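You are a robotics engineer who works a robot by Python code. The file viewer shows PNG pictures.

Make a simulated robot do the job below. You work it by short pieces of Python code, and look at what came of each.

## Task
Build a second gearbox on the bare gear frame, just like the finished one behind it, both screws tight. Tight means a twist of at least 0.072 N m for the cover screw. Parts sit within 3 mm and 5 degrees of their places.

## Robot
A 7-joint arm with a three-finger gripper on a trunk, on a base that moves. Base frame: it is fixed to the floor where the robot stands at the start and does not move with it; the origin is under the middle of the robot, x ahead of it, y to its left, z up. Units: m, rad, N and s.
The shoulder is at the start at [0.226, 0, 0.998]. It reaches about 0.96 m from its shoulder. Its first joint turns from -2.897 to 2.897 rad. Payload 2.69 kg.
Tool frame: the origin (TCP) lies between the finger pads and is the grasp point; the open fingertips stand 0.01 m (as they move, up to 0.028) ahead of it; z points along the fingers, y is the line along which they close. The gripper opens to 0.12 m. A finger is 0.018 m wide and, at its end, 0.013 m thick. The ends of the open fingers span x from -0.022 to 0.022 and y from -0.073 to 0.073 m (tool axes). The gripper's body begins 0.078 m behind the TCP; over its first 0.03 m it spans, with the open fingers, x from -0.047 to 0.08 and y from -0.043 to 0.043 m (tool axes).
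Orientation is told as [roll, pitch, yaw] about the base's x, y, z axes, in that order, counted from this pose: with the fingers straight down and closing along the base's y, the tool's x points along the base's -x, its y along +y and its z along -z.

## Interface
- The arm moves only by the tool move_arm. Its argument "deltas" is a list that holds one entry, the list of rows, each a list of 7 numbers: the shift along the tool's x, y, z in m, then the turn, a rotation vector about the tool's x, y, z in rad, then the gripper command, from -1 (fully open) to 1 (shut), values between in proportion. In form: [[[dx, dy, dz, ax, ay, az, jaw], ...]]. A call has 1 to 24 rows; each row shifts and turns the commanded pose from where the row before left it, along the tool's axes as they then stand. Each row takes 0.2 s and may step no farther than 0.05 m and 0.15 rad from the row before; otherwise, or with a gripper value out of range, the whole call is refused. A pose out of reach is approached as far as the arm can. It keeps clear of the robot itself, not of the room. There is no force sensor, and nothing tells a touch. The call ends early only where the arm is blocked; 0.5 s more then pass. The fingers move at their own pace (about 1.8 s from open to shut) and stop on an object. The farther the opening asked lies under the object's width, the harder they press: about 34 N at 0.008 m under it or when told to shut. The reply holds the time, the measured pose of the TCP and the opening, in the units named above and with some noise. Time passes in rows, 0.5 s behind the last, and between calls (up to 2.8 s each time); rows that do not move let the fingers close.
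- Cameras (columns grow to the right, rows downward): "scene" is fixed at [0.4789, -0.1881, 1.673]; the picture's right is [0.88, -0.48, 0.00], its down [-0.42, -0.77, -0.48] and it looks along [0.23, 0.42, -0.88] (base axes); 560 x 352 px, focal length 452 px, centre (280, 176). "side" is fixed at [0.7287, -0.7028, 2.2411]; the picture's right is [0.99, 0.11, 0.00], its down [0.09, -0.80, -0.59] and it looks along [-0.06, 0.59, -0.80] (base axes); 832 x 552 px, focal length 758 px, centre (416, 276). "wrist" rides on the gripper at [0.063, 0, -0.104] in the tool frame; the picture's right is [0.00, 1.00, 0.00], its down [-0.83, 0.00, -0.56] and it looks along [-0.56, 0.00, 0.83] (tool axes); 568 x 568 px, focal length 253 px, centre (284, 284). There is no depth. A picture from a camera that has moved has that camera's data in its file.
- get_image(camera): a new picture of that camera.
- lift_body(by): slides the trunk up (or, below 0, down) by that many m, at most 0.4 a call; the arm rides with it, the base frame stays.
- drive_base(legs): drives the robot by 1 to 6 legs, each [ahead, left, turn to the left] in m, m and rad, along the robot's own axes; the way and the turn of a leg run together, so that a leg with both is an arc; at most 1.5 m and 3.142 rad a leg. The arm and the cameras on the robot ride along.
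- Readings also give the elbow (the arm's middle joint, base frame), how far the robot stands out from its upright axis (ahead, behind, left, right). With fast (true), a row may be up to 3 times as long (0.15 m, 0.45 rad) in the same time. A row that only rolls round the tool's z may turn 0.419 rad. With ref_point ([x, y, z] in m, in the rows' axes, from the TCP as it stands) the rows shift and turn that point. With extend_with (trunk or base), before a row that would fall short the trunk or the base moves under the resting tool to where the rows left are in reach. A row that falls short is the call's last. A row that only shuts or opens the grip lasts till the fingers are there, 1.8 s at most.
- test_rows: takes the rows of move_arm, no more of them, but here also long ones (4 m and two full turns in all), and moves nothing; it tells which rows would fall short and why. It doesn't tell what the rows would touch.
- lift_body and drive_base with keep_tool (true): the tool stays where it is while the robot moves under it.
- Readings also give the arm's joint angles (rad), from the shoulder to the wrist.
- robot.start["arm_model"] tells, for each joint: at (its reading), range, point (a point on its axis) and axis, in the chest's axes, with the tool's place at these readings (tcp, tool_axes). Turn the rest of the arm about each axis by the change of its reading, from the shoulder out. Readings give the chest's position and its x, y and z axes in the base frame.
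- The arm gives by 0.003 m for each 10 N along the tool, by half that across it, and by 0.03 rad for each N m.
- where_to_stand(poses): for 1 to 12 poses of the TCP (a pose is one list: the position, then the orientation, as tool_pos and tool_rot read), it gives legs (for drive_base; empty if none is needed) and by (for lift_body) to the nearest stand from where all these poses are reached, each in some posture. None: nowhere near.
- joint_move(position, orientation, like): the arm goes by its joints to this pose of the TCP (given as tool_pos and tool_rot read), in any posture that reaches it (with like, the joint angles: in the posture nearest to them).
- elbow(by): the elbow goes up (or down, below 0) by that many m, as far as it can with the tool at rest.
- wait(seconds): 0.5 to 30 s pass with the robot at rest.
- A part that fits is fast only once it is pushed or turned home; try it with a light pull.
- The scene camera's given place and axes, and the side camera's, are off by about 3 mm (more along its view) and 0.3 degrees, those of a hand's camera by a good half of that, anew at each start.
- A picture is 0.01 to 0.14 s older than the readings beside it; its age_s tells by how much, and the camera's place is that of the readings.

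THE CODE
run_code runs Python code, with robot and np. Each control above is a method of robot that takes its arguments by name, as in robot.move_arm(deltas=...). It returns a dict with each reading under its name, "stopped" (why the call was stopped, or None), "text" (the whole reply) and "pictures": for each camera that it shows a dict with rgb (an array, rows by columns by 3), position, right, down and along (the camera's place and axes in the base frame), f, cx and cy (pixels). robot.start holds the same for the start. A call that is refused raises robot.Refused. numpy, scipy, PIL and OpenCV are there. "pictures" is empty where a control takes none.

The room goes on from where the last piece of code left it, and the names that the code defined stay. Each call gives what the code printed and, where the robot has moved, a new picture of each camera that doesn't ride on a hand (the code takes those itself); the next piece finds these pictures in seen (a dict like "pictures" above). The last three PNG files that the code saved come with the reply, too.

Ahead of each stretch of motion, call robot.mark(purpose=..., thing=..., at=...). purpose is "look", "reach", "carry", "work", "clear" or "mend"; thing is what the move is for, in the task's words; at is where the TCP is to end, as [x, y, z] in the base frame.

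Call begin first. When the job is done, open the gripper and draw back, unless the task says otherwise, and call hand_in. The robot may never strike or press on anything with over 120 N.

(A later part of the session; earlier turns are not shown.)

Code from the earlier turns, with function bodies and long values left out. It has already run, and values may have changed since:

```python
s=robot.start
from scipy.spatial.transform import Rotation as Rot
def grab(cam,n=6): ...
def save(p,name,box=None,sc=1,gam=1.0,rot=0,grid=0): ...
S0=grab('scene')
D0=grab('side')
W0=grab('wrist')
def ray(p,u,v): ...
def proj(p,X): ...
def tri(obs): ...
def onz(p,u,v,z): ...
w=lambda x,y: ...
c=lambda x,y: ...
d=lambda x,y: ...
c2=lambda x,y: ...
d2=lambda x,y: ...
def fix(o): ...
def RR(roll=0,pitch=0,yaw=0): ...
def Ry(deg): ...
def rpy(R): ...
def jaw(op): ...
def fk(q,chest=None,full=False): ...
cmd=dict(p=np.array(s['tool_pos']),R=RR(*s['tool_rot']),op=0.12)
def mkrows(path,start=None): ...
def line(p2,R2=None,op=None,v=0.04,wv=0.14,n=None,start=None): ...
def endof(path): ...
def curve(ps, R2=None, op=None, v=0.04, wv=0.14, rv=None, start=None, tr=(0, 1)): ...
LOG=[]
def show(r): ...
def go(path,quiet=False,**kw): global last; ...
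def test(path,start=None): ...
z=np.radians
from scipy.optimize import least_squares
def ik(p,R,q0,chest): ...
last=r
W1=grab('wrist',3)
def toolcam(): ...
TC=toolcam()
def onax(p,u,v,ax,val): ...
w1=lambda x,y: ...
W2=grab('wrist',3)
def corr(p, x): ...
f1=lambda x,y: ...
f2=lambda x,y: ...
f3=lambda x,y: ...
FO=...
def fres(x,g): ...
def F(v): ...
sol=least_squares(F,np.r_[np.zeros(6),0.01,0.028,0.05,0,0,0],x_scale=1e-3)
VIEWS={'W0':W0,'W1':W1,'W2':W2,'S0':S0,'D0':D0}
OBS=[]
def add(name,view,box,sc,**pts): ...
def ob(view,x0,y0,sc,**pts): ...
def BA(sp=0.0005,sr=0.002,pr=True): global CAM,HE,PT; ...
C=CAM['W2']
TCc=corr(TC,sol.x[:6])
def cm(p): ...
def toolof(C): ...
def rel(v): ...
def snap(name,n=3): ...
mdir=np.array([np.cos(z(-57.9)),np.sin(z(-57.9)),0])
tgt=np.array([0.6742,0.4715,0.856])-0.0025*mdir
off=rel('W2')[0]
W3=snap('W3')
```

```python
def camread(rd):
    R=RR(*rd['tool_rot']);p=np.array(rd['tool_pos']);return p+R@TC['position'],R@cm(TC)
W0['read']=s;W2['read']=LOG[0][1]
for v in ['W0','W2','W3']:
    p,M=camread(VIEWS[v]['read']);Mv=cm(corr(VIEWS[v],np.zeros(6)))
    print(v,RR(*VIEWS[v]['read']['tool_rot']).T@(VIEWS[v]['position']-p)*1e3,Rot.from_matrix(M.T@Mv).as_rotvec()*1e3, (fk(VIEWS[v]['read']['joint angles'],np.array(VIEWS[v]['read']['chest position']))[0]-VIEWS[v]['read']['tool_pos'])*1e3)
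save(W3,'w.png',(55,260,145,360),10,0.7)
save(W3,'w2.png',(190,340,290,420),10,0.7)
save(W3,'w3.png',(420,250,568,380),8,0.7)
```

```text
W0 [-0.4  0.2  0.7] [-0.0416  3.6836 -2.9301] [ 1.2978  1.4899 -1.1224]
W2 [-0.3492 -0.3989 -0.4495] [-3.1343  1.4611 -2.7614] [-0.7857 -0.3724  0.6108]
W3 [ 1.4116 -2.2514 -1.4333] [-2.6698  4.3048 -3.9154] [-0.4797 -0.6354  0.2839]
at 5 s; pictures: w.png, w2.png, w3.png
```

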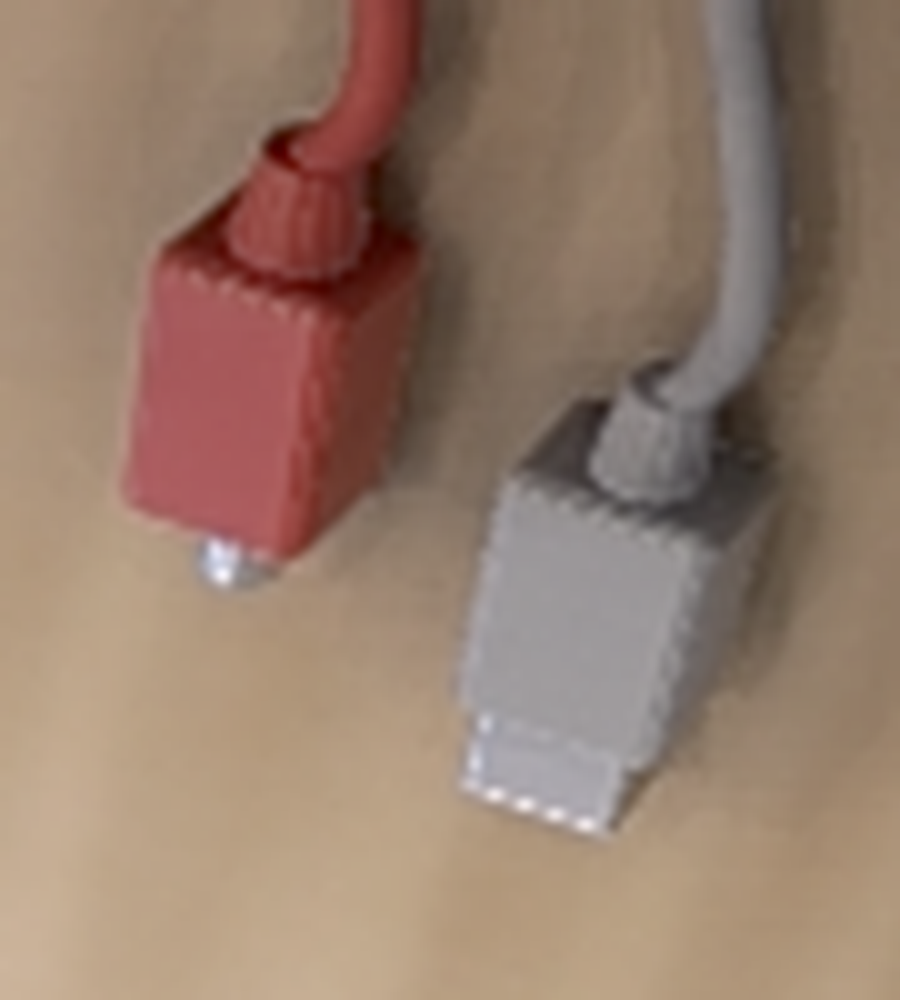

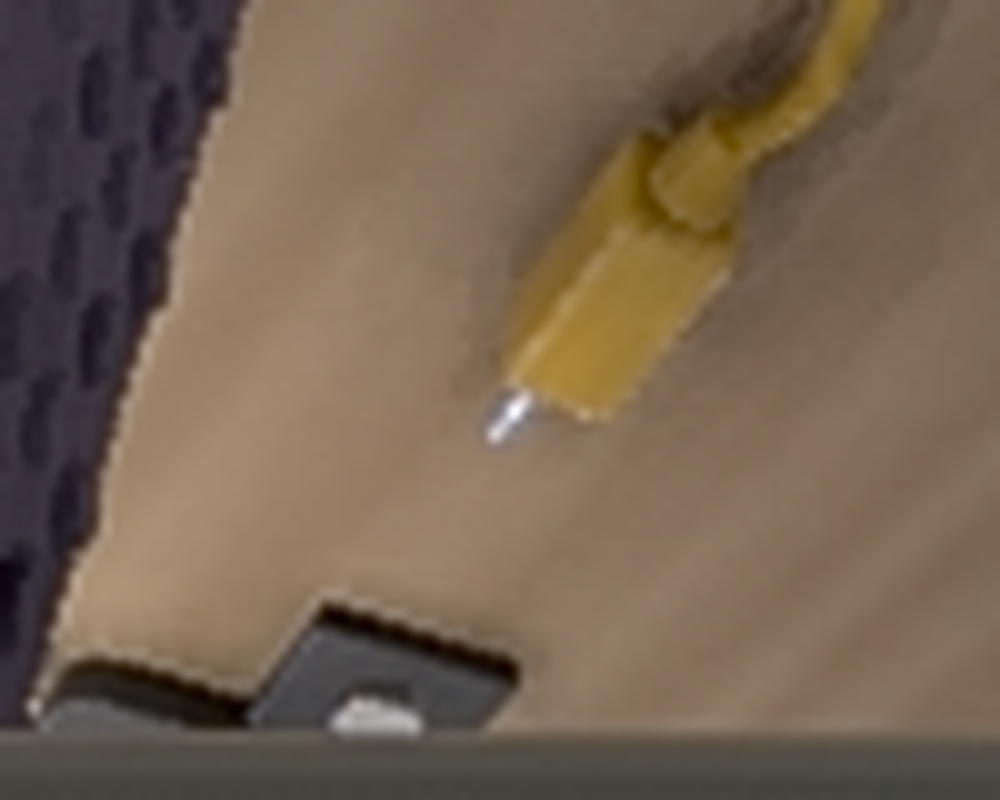

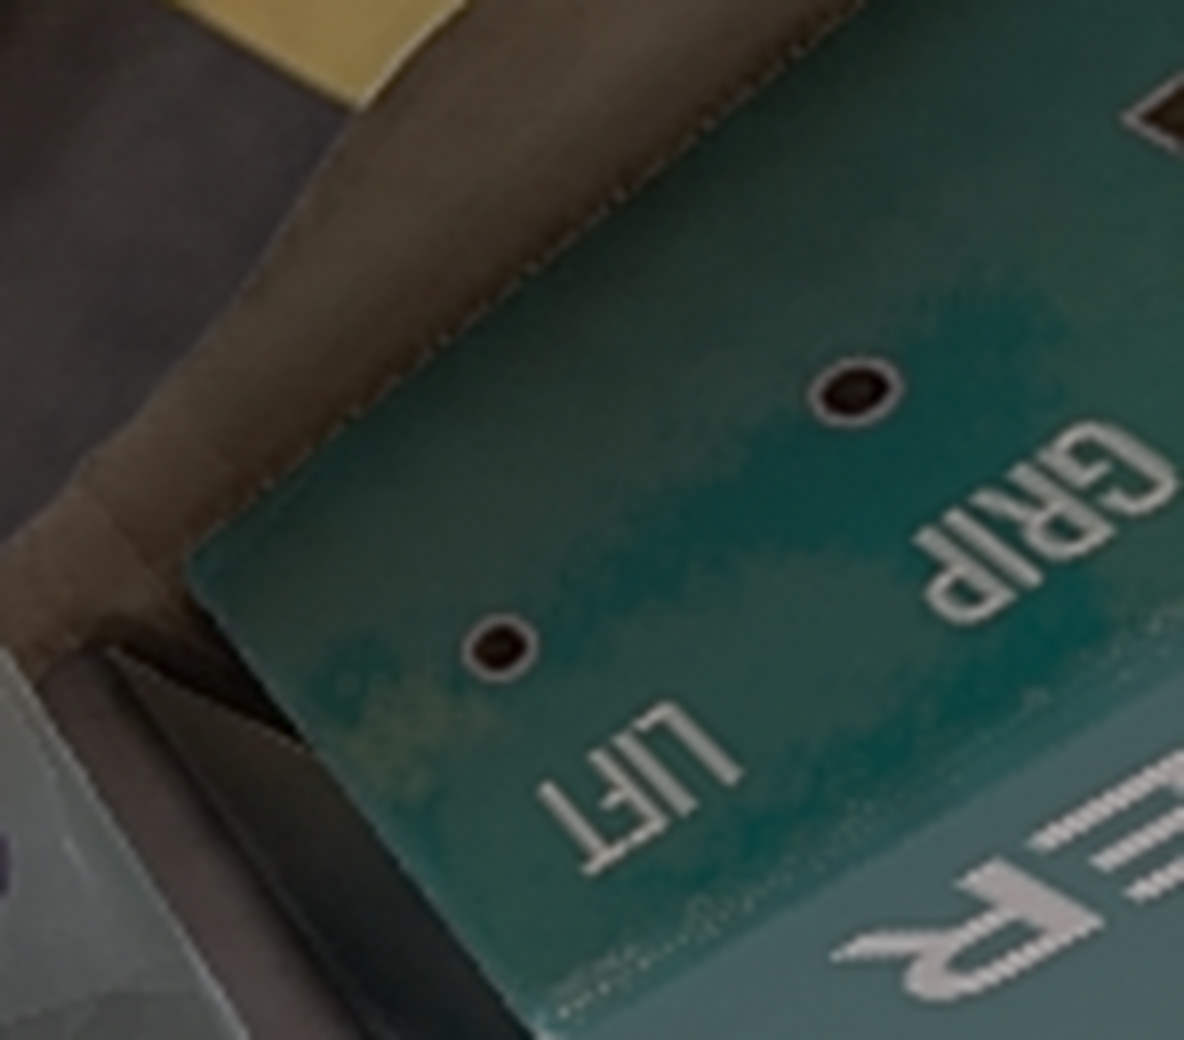

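```python
save(W2,'w.png',(420,190,568,320),8,0.7)
save(W1,'w2.png',(255,285,420,355),7,0.7)
```

```text
at 5 s; pictures: w.png, w2.png
```

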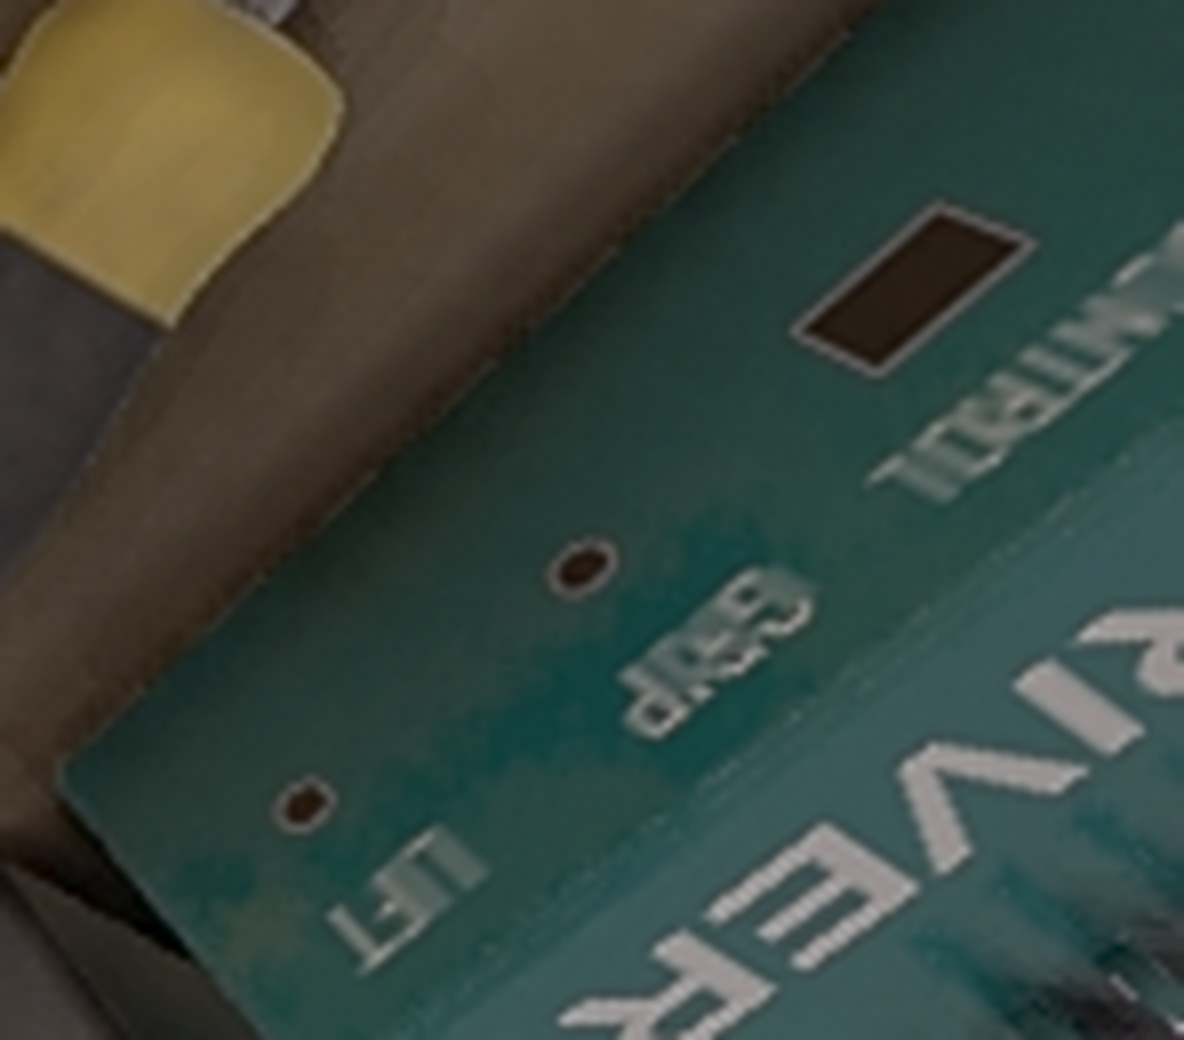

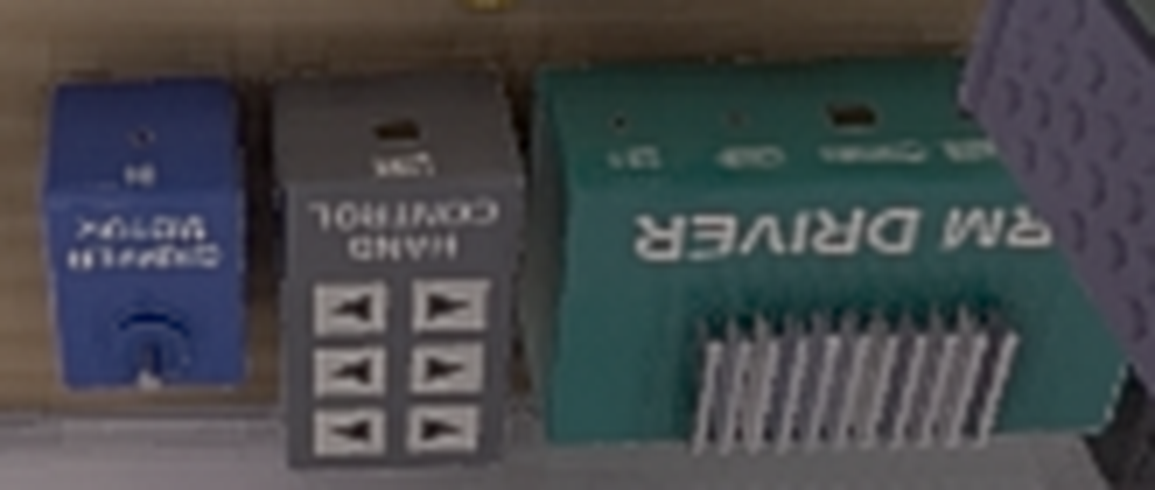

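```python
def fuse(p):
    if 'raw' not in p: p['raw']={k:np.array(p[k]) for k in ['position','right','down','along']}
    if 'read' not in p: return
    rd=p['read'];p1,M1=camread(rd)
    pf,Rf=fk(rd['joint angles'],np.array(rd['chest position']));p2=pf+Rf@TC['position'];M2=Rf@cm(TC)
    M0=cm(corr(p['raw'],np.zeros(6)))@Rot.from_rotvec([0.002,-0.003,0.003]).as_matrix()
    p['position']=0.35*p['raw']['position']+0.4*p1+0.25*p2
    M=Rot.from_matrix(np.array([M0,M1,M2])).mean([0.3,0.45,0.25]).as_matrix()
    p['right'],p['down'],p['along']=M.T
W1['read']={'tool_pos':[0.5851,0.3781,1.1173],'tool_rot':[0,0,0.002],'joint angles':[0.524,2.025,-0.819,1.923,-0.81,2.011,-1.382],'chest position':[0.2352,0.1974,0.9992]}
for v in ['W0','W1','W2','W3']: fuse(VIEWS[v])
def snap(name,n=3):
    p=grab('wrist',n);p['cmd']=dict(cmd);p['read']={k:v for k,v in last.items() if k!='pictures'};fuse(p);VIEWS[name]=p;CAM[name]=corr(p,HE);return p
ob('W3',55,260,10,rt=(222,588),g1=(459,787),g2=(610,838),r1=(123,500),r2=(285,560))
ob('W2',90,220,10,r1=(170,560),r2=(310,610))
ob('W3',190,340,10,yt=(491,443),tabL1=(318,615),tabL2=(521,676))
ob('W3',420,250,8,lift=(500,648),grip=(856,392),ctl=(1120,118),gb=(185,572),Rt=(830,957))
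ob('W2',420,190,8,lift=(305,805),grip=(583,568),ctl=(790,331),gb=(56,772),Rt=(557,1022))
ob('W1',255,285,7,lift=(620,121),grip=(738,119),gb=(538,68),Rt=(637,213))
ob('W3',215,180,8,wend=(517,853),mrear=(524,302),mline=(523,370),mfront=(520,646))
ob('W2',215,170,7,mrear=(521,159),mline=(520,206),mfront=(515,420))
BA(sp=0.0007,sr=0.0015,pr=2)
for v in ['W2','W3']: print(rel(v))
f4=lambda x,y:(215+x/8,180+y/8)
C=CAM['W3']
for zz in (0.816,0.818,0.82):
    print(zz,onz(C,*f4(524,302),zz),onz(C,*f4(520,646),zz),np.linalg.norm(onz(C,*f4(390,375),zz-0.003)-onz(C,*f4(657,375),zz-0.003)))
print(onz(C,*f4(524,198),0.803),toolof(C)[0])
```

```text
HE [ 1.9945  0.5071  0.2988 -0.5416  2.7459 -1.8439] [1.252  1.4456 1.5268 2.2516 2.4573 2.3205]
W0 [ 0.2 -0.2 -0.1  0.3  0.3  0.1] rms 0.21 []
W1 [ 0.   0.  -0.1 -0.2 -0.2  0.7] rms 0.26 [('wend', [0.0, 1.1])]
W2 [-0.1  0.3 -0.3  0.8  0.1 -0.2] rms 0.21 [('gb', [0.2, 0.9])]
S0 [-0.5  0.2  0.1 -2.4 -0.8  1.7] rms 0.3 []
D0 [-0.3 -0.5  0.3  4.1  1.4  0.3] rms 0.2 []
W3 [ 0.1 -0.1  0.5 -1.1  0.4 -1.1] rms 0.15 []
Rt [0.8356 0.4978 0.8604] [1.7 1.1 2.1]
boltL [0.7356 0.2675 0.8083] [1.  1.1 2.1]
boltR [0.7432 0.092  0.8081] [1.2 1.2 2.3]
cH [0.8491 0.17   0.8133] [1.2 1.1 2.3]
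cL [0.8284 0.2659 0.8137] [1.1 1.1 2.2]
cR [0.847  0.135  0.8138] [1.2 1.2 2.3]
cc1 [0.8034 0.2719 0.812 ] [1.1 1.1 2.2]
cc2 [0.8515 0.2787 0.8135] [1.1 1.1 2.2]
cc3 [0.825 0.123 0.812] [1.2 1.2 2.3]
cc4 [0.8727 0.13   0.8136] [1.2 1.2 2.3]
ctl [0.8245 0.5543 0.8256] [2.4 1.3 2.7]
g1 [0.5974 0.3161 0.811 ] [1.1 1.3 2.1]
g2 [0.6094 0.3175 0.8121] [1.  1.2 2. ]
gb [0.8272 0.4796 0.8048] [1.9 1.2 2.5]
grip [0.8242 0.529  0.8321] [1.9 1.2 2.4]
lift [0.8255 0.497  0.8322] [1.7 1.1 2.3]
mfront [0.6825 0.4607 0.8161] [1.2 1.5 3.1]
mline [0.6702 0.4809 0.8172] [1.2 1.4 3.4]
mp [0.9263 0.1562 0.859 ] [1.2 1.2 2.2]
mrear [0.6682 0.4841 0.8131] [1.2 1.4 3.6]
postL [0.7328 0.2455 0.8426] [1. 1. 2.]
postR [0.7388 0.1136 0.8422] [1.2 1.1 2.2]
pul [0.6454 0.5879 0.8162] [1.4 2.2 3.6]
r1 [0.5705 0.3371 0.813 ] [1.3 2.2 2.6]
r2 [0.5832 0.3415 0.8162] [1.2 2.2 2.6]
rt [0.5768 0.3279 0.8101] [1.1 1.2 2. ]
tabL1 [0.7237 0.277  0.8052] [1.  1.1 2.1]
tabL2 [0.7471 0.2781 0.805 ] [1.  1.1 2.1]
wend [0.6942 0.4413 0.8123] [1.1 1.1 2.2]
white [0.6647 0.3159 0.8143] [1.1 1.1 2.3]
yt [0.7232 0.3201 0.8094] [1.  1.1 2.1]
(array([-0.0019,  0.0002,  0.0017]), array([-0.1184,  0.1589,  0.0347]))
(array([-0.0008,  0.0012,  0.0025]), array([-0.1967,  0.0682,  0.1234]))
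0.816 [0.6677 0.4849 0.816 ] [0.6825 0.4606 0.816 ] 0.02030520497754433
0.818 [0.6674 0.4855 0.818 ] [0.682  0.4616 0.818 ] 0.020029700341300735
0.82 [0.6671 0.4861 0.82  ] [0.6815 0.4625 0.82  ] 0.01975419570505714
[0.6656 0.488  0.803 ] [0.6749 0.4757 0.8585]
at 5 s; pictures: none, as the robot has not moved
```

```python
p=cmd['p']+[-0.0015,-0.0001,0];p[2]=0.8348
pa=line(p,v=0.011);pa+=[(p,cmd['R'],0.034)]
pa+=[(p,cmd['R'],0.012)]
r=go(pa)
W4=snap('W4');save(W4,'w2.png',(215,190,355,330),8,0.7)
```

```text
t 7.2 pos [0.6727 0.4739 0.8363] rot [ -0.29   0.23 -57.75] op 0.0199 stop None
  err mm [-1.5 -0.5  1.5] deg [0.04 0.36 0.25] q [0.344, 1.805, -1.524, 2.019, -1.335, 1.511, -0.457] chest [0.2348, 0.1977, 0.9991]
at 7 s; pictures: scene, side, w2.png
```

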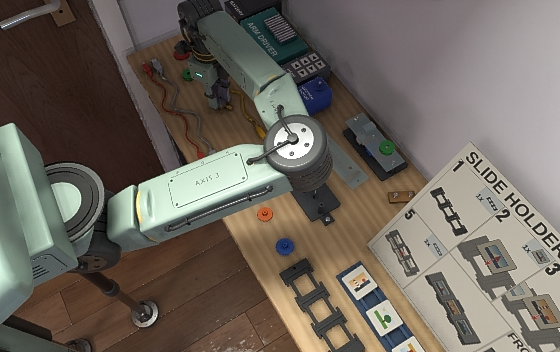

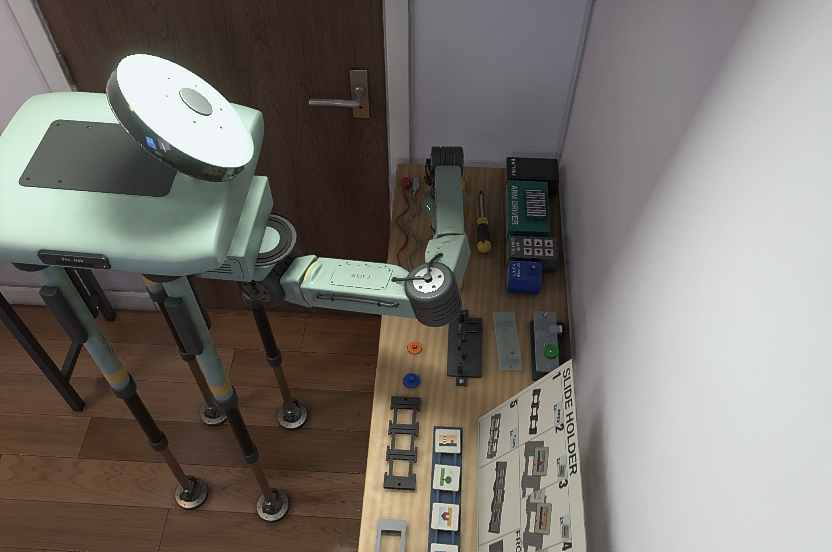

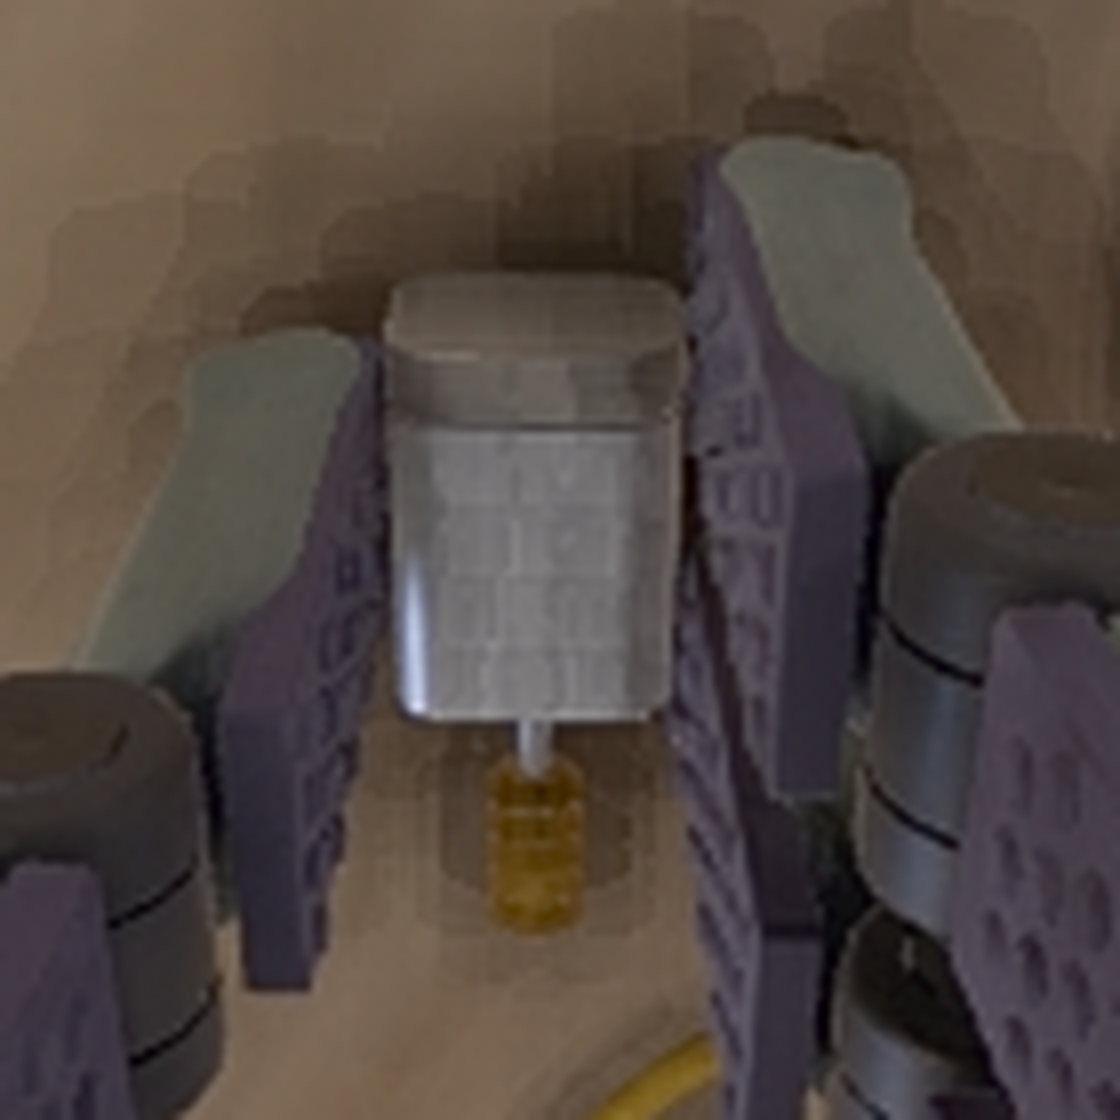

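```python
robot.mark(purpose='carry',thing='motor',at=[0.762,0.225,0.84])
p0=cmd['p'].copy()
r=go(curve([p0+[0,0,0.08],(0.70,0.40,0.915),(0.742,0.285,0.91)],Ry(-135),v=0.035,tr=(0.1,1)))
W5=snap('W5');save(W5,'w.png',None,2,0.7)
r=go(line((0.762,0.225,0.895),Ry(-177.3),v=0.03))
W6=snap('W6');save(W6,'w2.png',None,2,0.7)
```

```text
t 9.9 pos [0.74   0.2837 0.9114] rot [  -0.06    0.   -135.33] op 0.0199 stop None
  err mm [-2.  -1.3  1.4] deg [ 0.04  0.04 -0.33] q [0.874, 1.915, -1.372, 2.028, -1.175, 1.588, 0.412] chest [0.2355, 0.1985, 0.9988]
t 11.5 pos [0.7609 0.2254 0.8935] rot [   0.11    0.23 -177.33] op 0.0199 stop None
  err mm [-1.1  0.4 -1.5] deg [-0.1  -0.23 -0.03] q [0.997, 1.904, -1.424, 2.009, -1.211, 1.557, 0.99] chest [0.2354, 0.1985, 0.9985]
at 11 s; pictures: scene, side, w.png, w2.png
```

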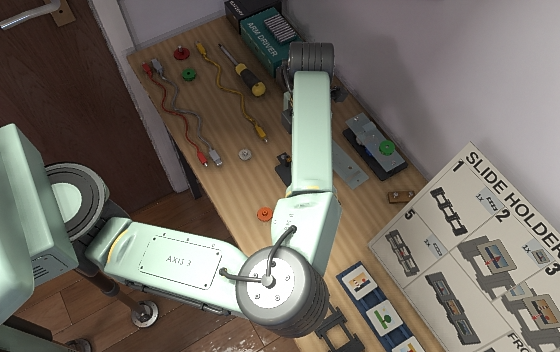

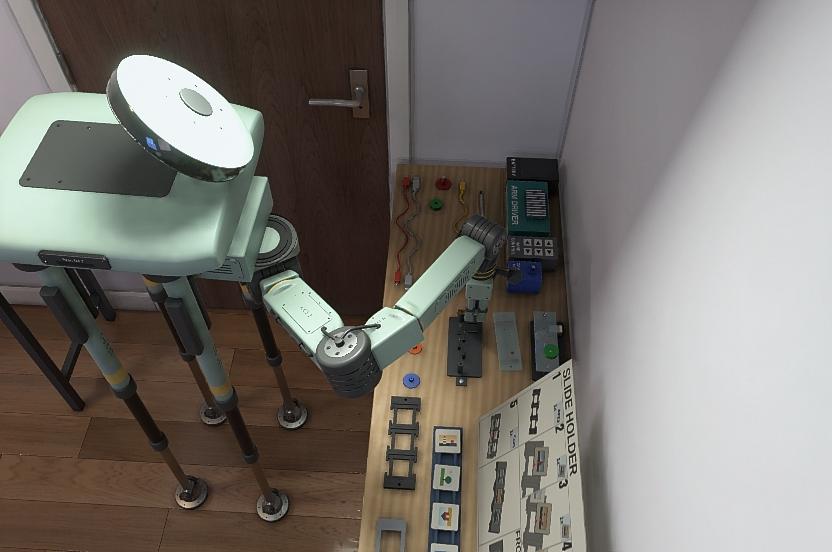

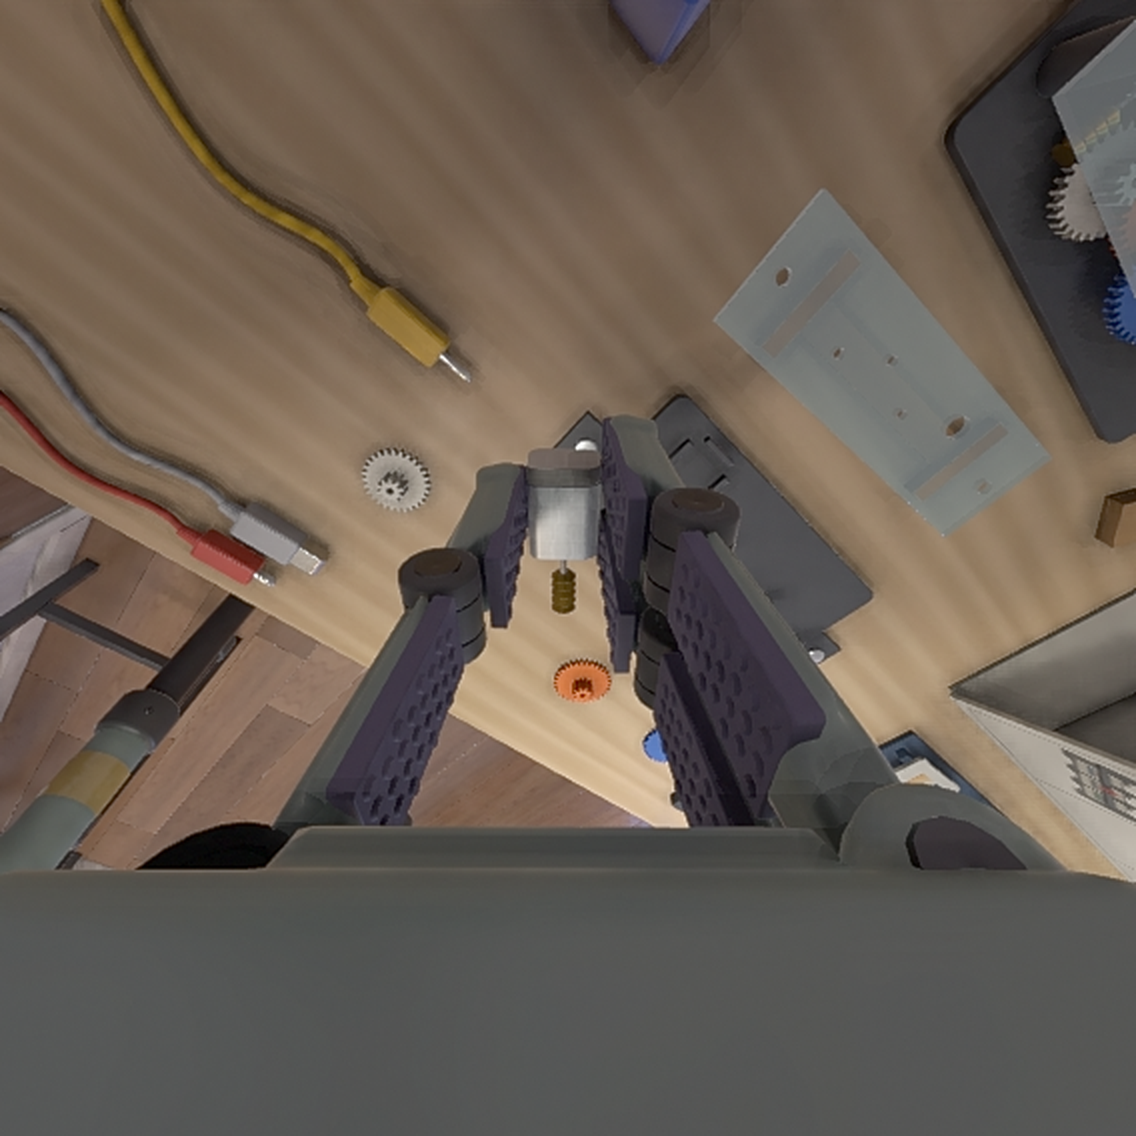

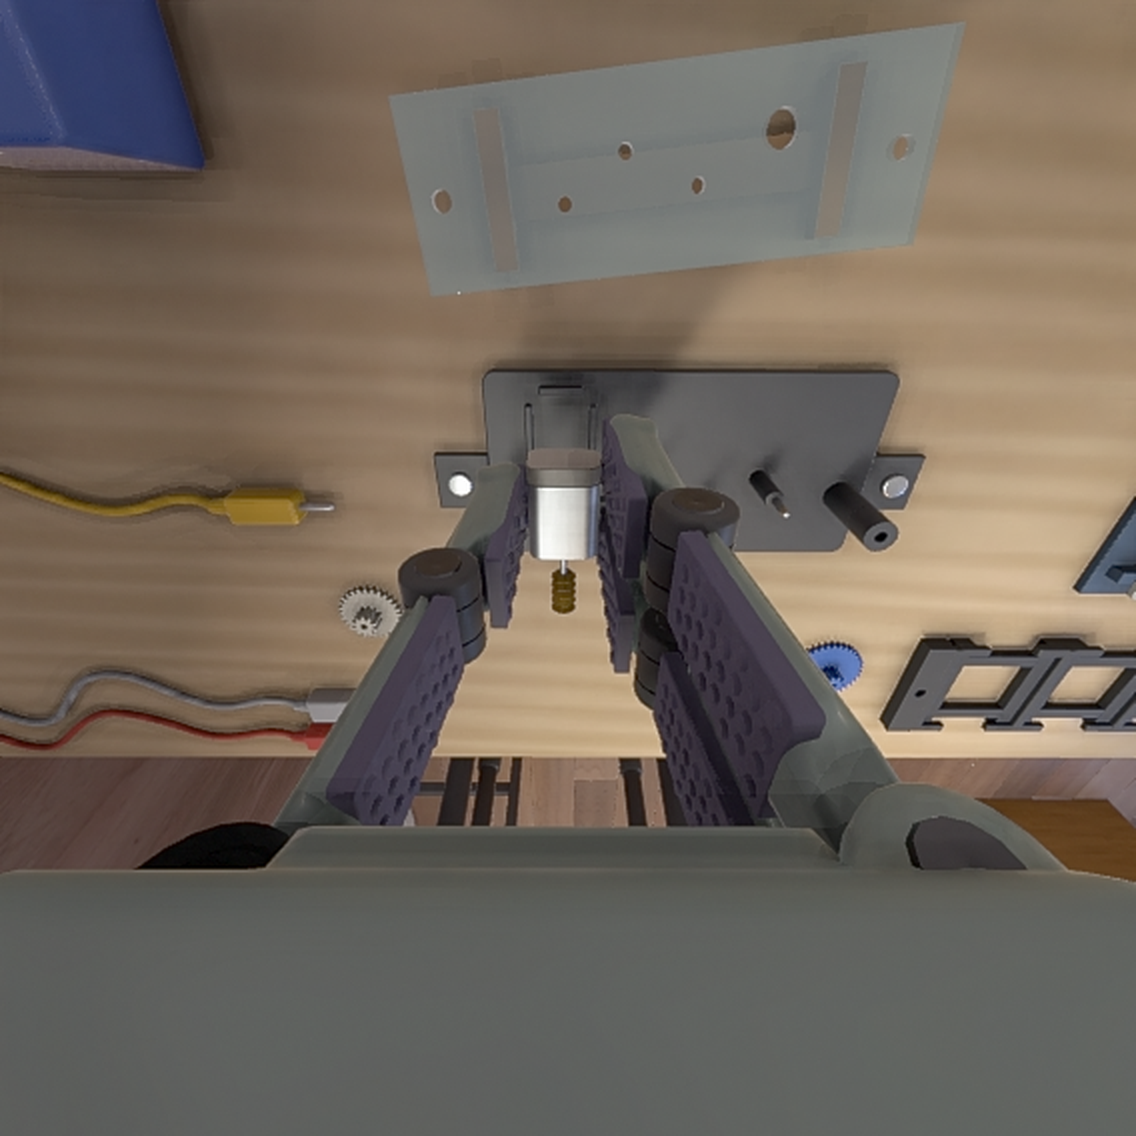

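```python
save(W6,'w.png',(205,170,345,310),8,0.8)
save(W6,'w2.png',(360,170,480,290),9,0.8)
save(W6,'w3.png',(185,0,495,160),4,0.8)
```

```text
at 11 s; pictures: w.png, w2.png, w3.png
```

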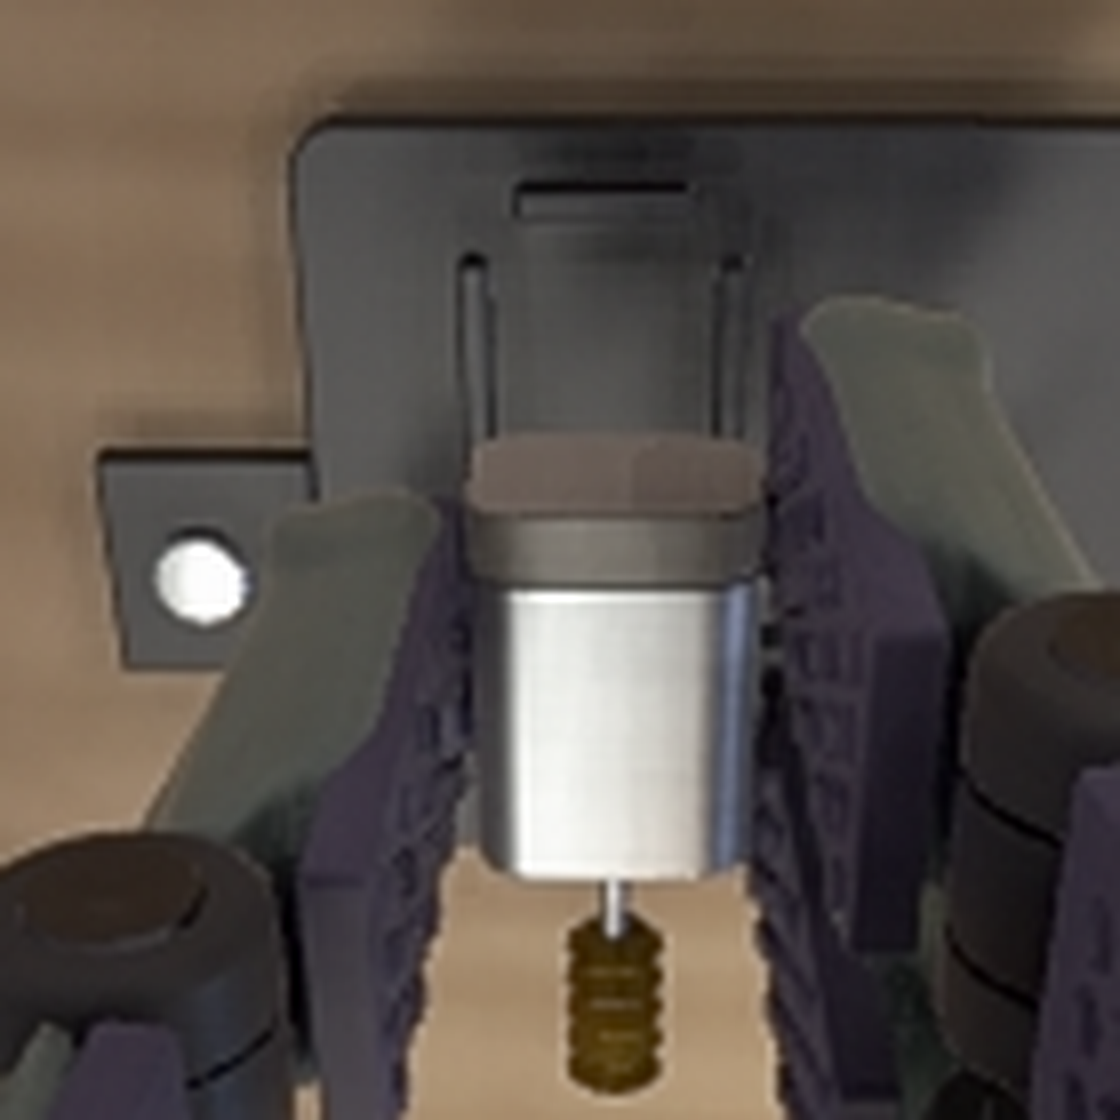

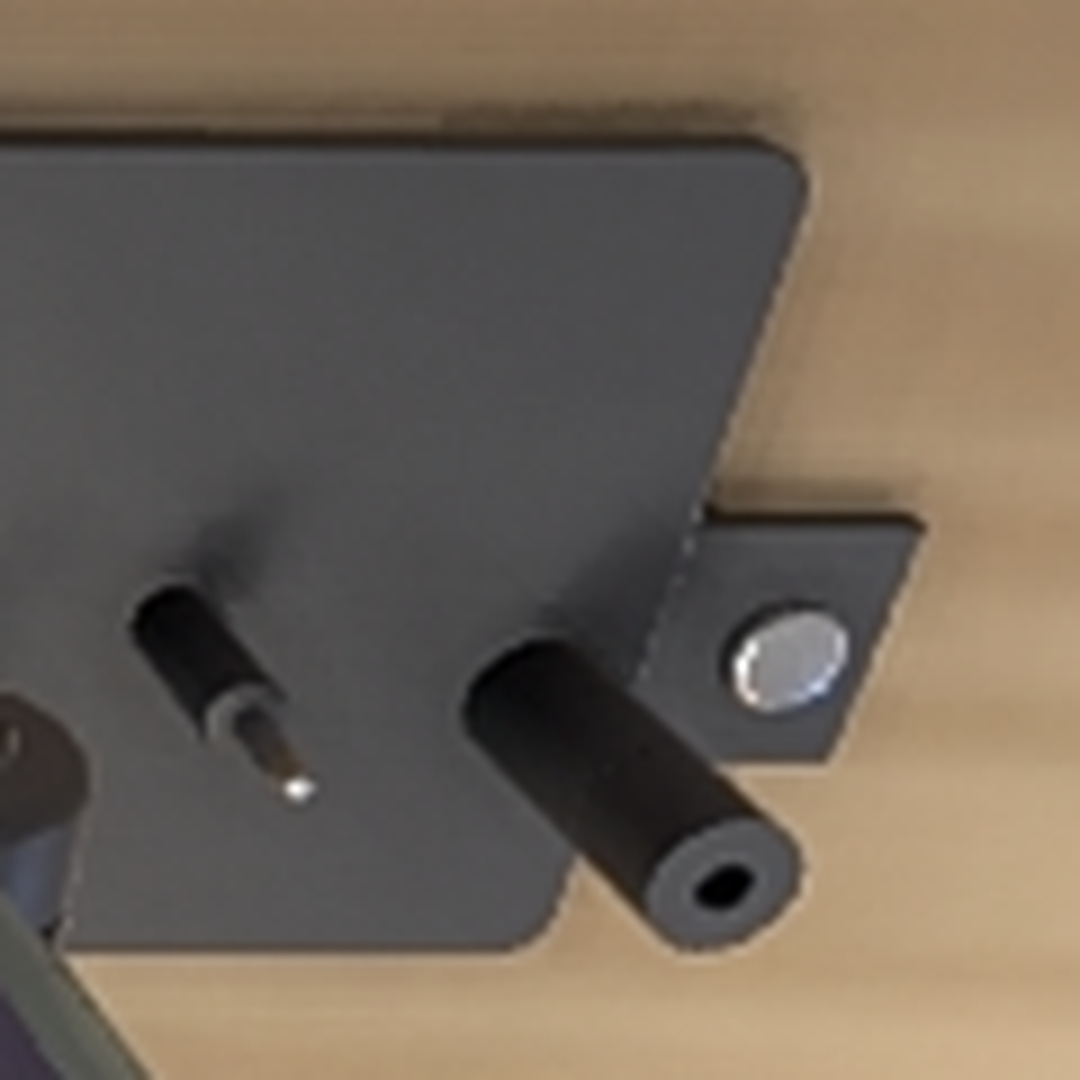

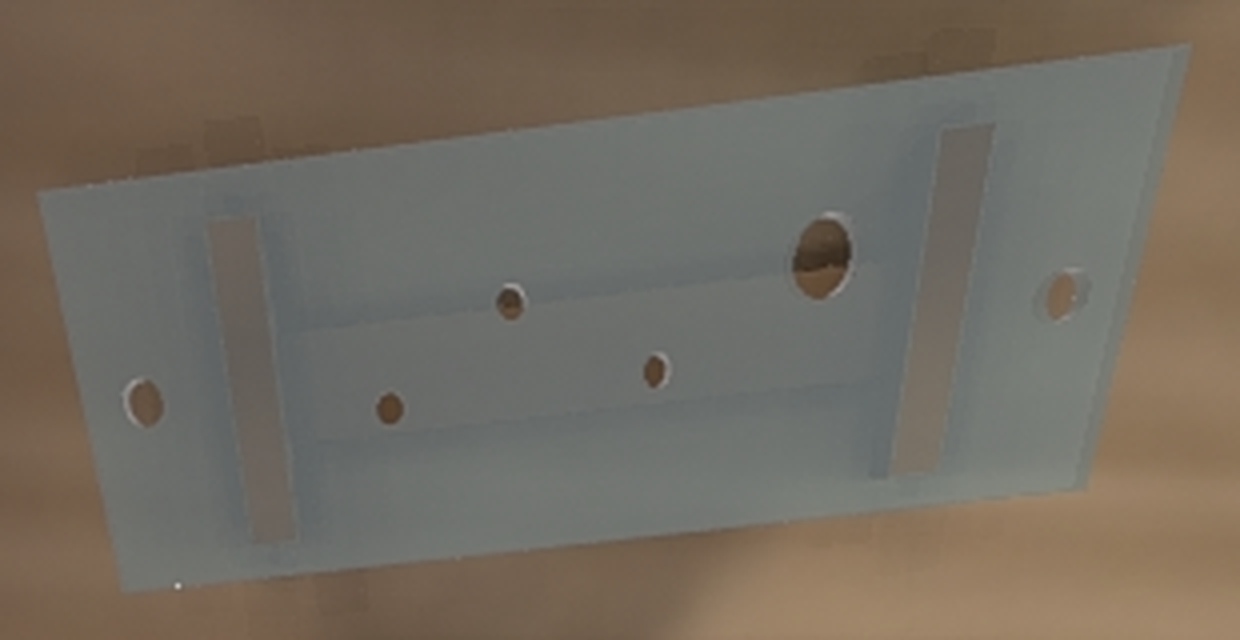

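```python
save(W5,'w.png',(345,85,535,275),6,0.8)
save(W5,'w2.png',(165,165,375,265),6,0.8)
save(W5,'w3.png',(265,280,445,390),6,0.8)
```

```text
at 11 s; pictures: w.png, w2.png, w3.png
```

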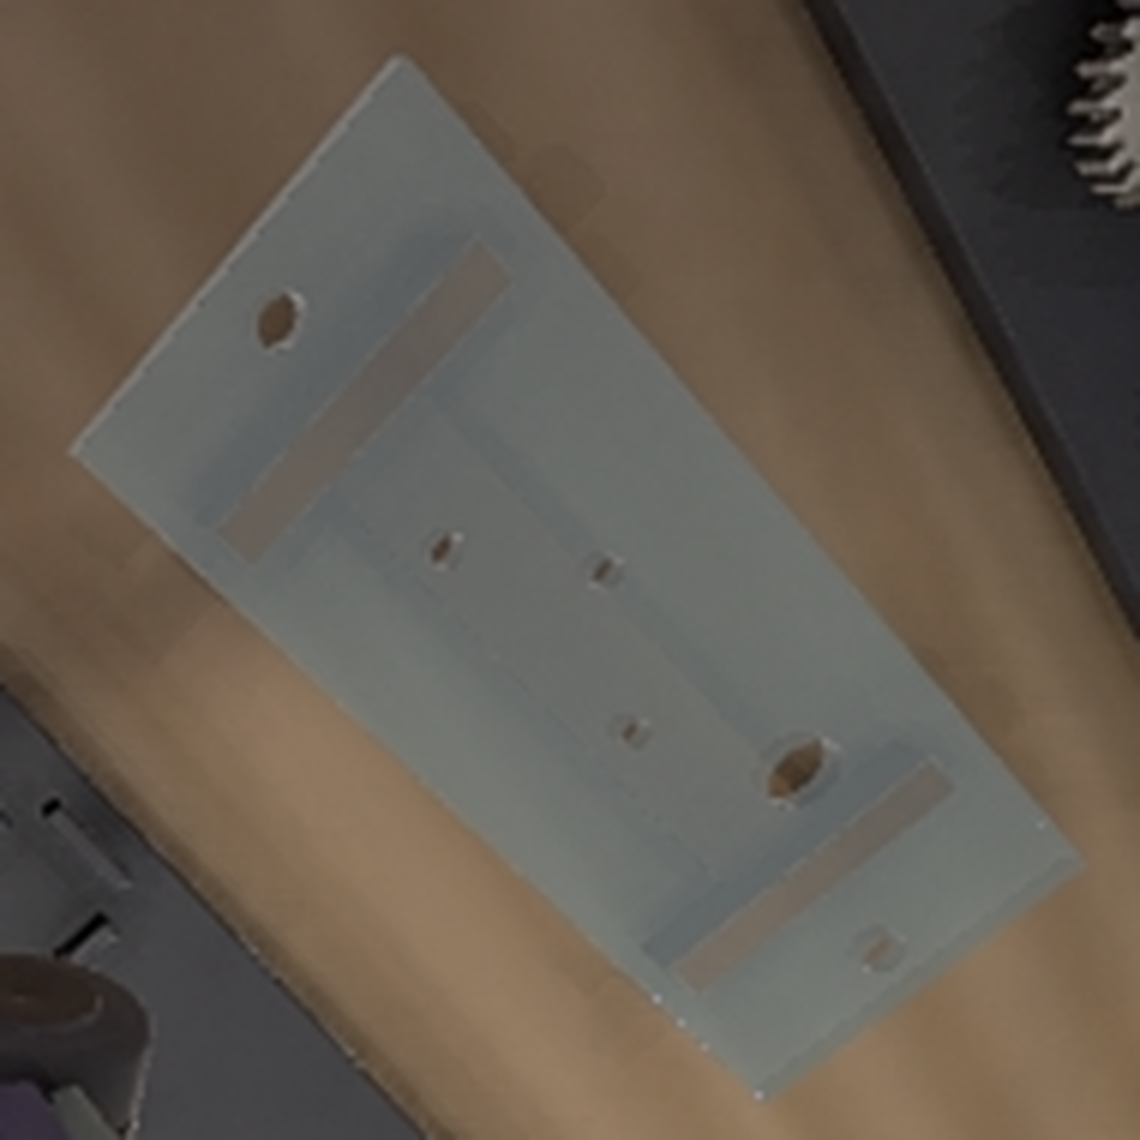

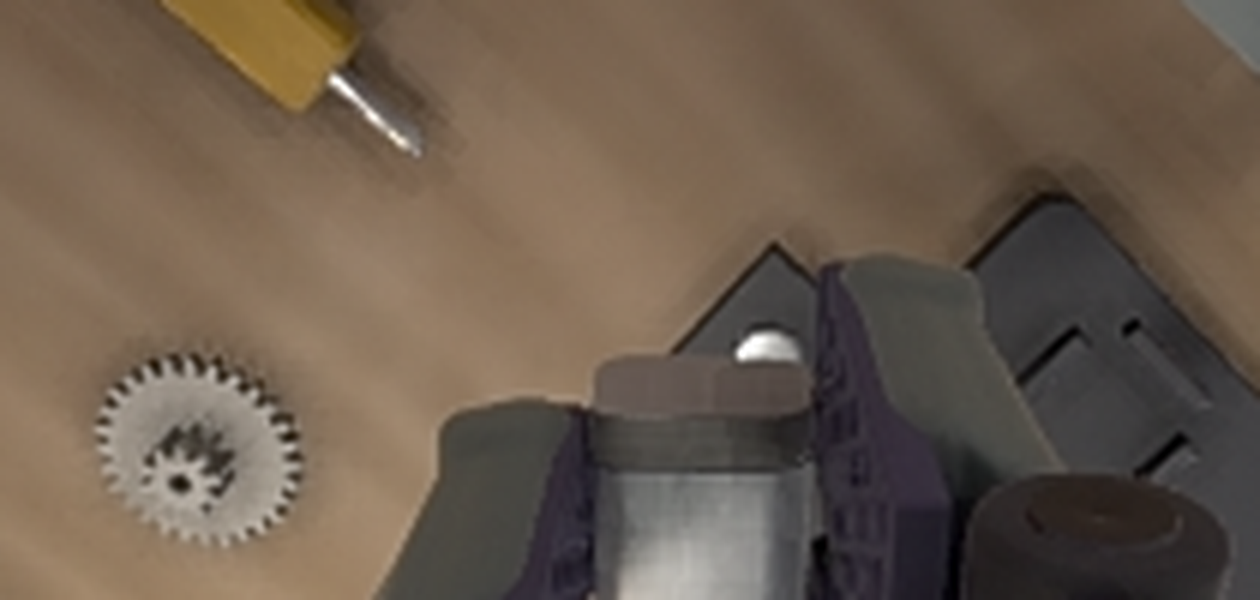

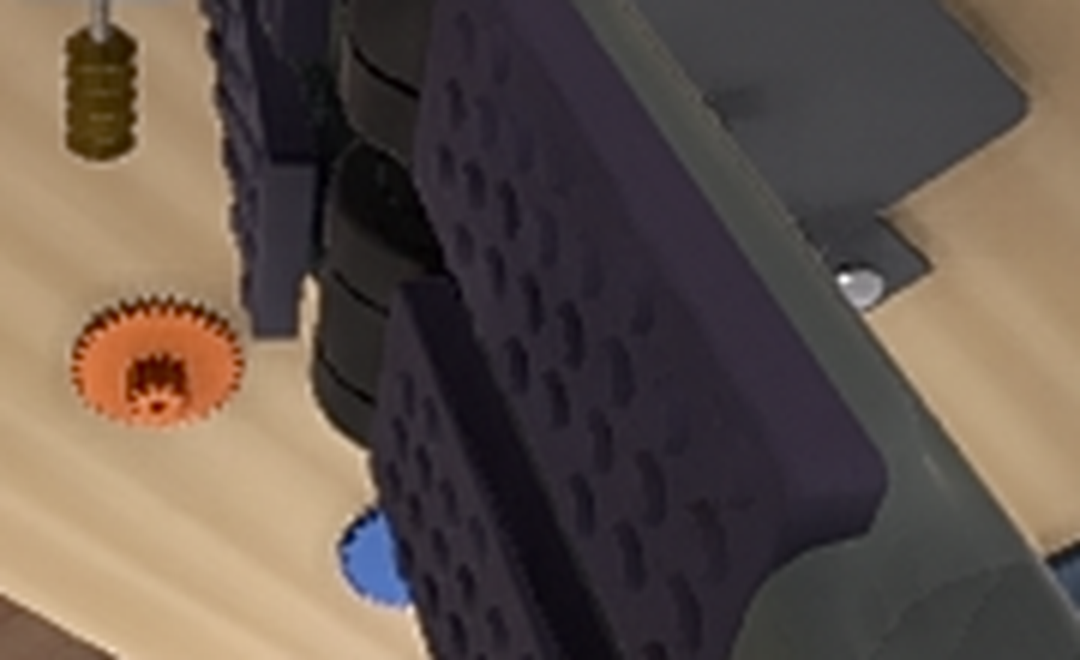

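```python
ob('W6',205,170,8,boltL=(202,581),tabL2=(98,463),tabL1=(125,666),rw1=(520,195),rw2=(688,195),sw1=(472,268),sw2=(735,270))
ob('W6',360,170,9,boltR=(791,659),postR=(724,886),tabR2=(925,533),tabR1=(826,763),pin4=(298,789))
ob('W6',185,0,4,cL=(146,403),cH=(821,257),cR=(1061,295),h1=(390,408),h2=(510,302),h3=(655,371),cc1=(124,594),cc2=(38,192),cc3=(1089,490),cc4=(1192,43))
ob('W6',0,0,2,white=(364,627),yt=(335,508))
ob('W5',345,85,6,cL=(277,320),cH=(796,770),cR=(877,950),h1=(441,549),h2=(602,570),h3=(630,732),cc1=(69,452),cc2=(401,54),cc3=(762,1104),cc4=(1086,862),rw1=(60,812),rw2=(131,882),sw2=(110,930))
ob('W5',165,165,6,white=(180,483),yt=(421,155),tabL2=(774,249),sw1=(1085,342))
ob('W5',265,280,6,orange=(157,405),boltR=(858,287),tabR2=(933,269))
ob('W0',210,240,7,tabR1=(172,423),tabR2=(182,486),pin4=(389,533))
ob('S0',265,100,7,tabR1=(426,880),tabR2=(487,843),pin4=(351,635))
BA(sp=0.0007,sr=0.0015,pr=2)
for v in ['W2','W3','W5','W6']: print(v,rel(v))
```

```text
HE [ 1.4915  0.9358  0.8757  0.9432  1.1278 -3.2991] [0.6544 1.1849 1.4667 1.3874 1.7363 2.0063]
W0 [ 0.3 -0.2 -0.3  0.4  0.4  0.5] rms 0.26 []
W1 [ 0.1 -0.1 -0.2  0.2 -0.2  1.3] rms 0.29 [('wend', [0.0, 1.1])]
W2 [-0.1  0.6 -0.1  0.3 -0.1 -0.1] rms 0.24 [('gb', [0.2, 0.9])]
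S0 [-0.3 -0.5 -0.4 -4.3 -0.7  2.1] rms 0.29 [('white', [-0.0, -0.9])]
D0 [ 0.6 -0.3 -0.3  3.5  0.6  0.9] rms 0.19 []
W3 [ 0.   0.1  0.7 -1.5  0.2 -1. ] rms 0.18 []
W5 [ 0.  -0.1 -0.3 -0.3  0.9 -1. ] rms 0.15 []
W6 [-0.2 -0.1  0.3  0.9 -0.9 -0.4] rms 0.14 []
Rt [0.8353 0.4966 0.8597] [1.5 0.8 2.1]
boltL [0.7352 0.2665 0.8079] [0.5 0.5 2. ]
boltR [0.7433 0.0905 0.8078] [0.7 0.6 2. ]
cH [0.8494 0.1693 0.8122] [0.7 0.7 2. ]
cL [0.8283 0.2647 0.8127] [0.6 0.6 2. ]
cR [0.8471 0.1343 0.8122] [0.7 0.7 2. ]
cc1 [0.803  0.2705 0.8116] [0.6 0.6 2. ]
cc2 [0.8509 0.2772 0.8128] [0.6 0.6 2. ]
cc3 [0.8245 0.121  0.8127] [0.7 0.7 2. ]
cc4 [0.8721 0.1286 0.8135] [0.7 0.8 2. ]
ctl [0.8242 0.5531 0.8248] [2.2 1.  2.7]
g1 [0.597  0.3149 0.8109] [0.5 0.7 2. ]
g2 [0.609  0.3163 0.8119] [0.5 0.6 2. ]
gb [0.8269 0.4785 0.804 ] [1.7 0.8 2.5]
grip [0.8238 0.5278 0.8314] [1.7 0.8 2.3]
h1 [0.8295 0.2286 0.812 ] [0.6 0.6 2.1]
h2 [0.8425 0.2121 0.8123] [0.6 0.6 2.1]
h3 [0.8358 0.1902 0.8125] [0.6 0.7 2.1]
lift [0.8252 0.4958 0.8314] [1.4 0.8 2.2]
mfront [0.6822 0.4595 0.8157] [0.8 1.1 3.1]
mline [0.6698 0.4797 0.8168] [0.8 1.  3.4]
mp [0.9261 0.1551 0.8583] [0.9 0.9 2.1]
mrear [0.6679 0.4829 0.8127] [0.8 1.  3.6]
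orange [0.6343 0.1646 0.8141] [0.6 0.6 2. ]
pin4 [0.7441 0.1472 0.8397] [0.6 0.6 2. ]
postL [0.7325 0.2444 0.8422] [0.5 0.5 2. ]
postR [0.7384 0.1126 0.842 ] [0.6 0.6 2. ]
pul [0.6451 0.5866 0.8157] [1.  1.8 3.2]
r1 [0.5701 0.3358 0.8129] [0.9 1.9 2.6]
r2 [0.5828 0.3402 0.8161] [0.8 1.9 2.5]
rt [0.5764 0.3267 0.81  ] [0.5 0.7 2. ]
rw1 [0.7758 0.2349 0.8126] [0.5 0.5 2.1]
rw2 [0.7768 0.2201 0.8136] [0.6 0.6 2.1]
sw1 [0.7694 0.2391 0.813 ] [0.5 0.5 2.1]
sw2 [0.7703 0.2154 0.8125] [0.6 0.6 2.1]
tabL1 [0.7235 0.2759 0.8047] [0.5 0.5 2. ]
tabL2 [0.7464 0.2767 0.8047] [0.5 0.5 2. ]
tabR1 [0.7321 0.081  0.8053] [0.7 0.7 2. ]
tabR2 [0.755  0.082  0.8056] [0.7 0.7 2. ]
wend [0.6938 0.4401 0.8118] [0.6 0.7 2.2]
white [0.6642 0.315  0.8145] [0.5 0.5 2. ]
yt [0.7229 0.319  0.8089] [0.5 0.5 2. ]
W2 (array([-0.002 , -0.0009,  0.0013]), array([-0.1385,  0.3009,  0.042 ]))
W3 (array([-0.001 ,  0.0001,  0.0022]), array([-0.2135,  0.2133,  0.132 ]))
W5 (array([-0.0008, -0.0009,  0.0033]), array([-0.0189,  0.1758, -0.3522]))
W6 (array([-0.0007,  0.0004,  0.0001]), array([-0.0446, -0.1202, -0.2395]))
at 11 s; pictures: none, as the robot has not moved
```

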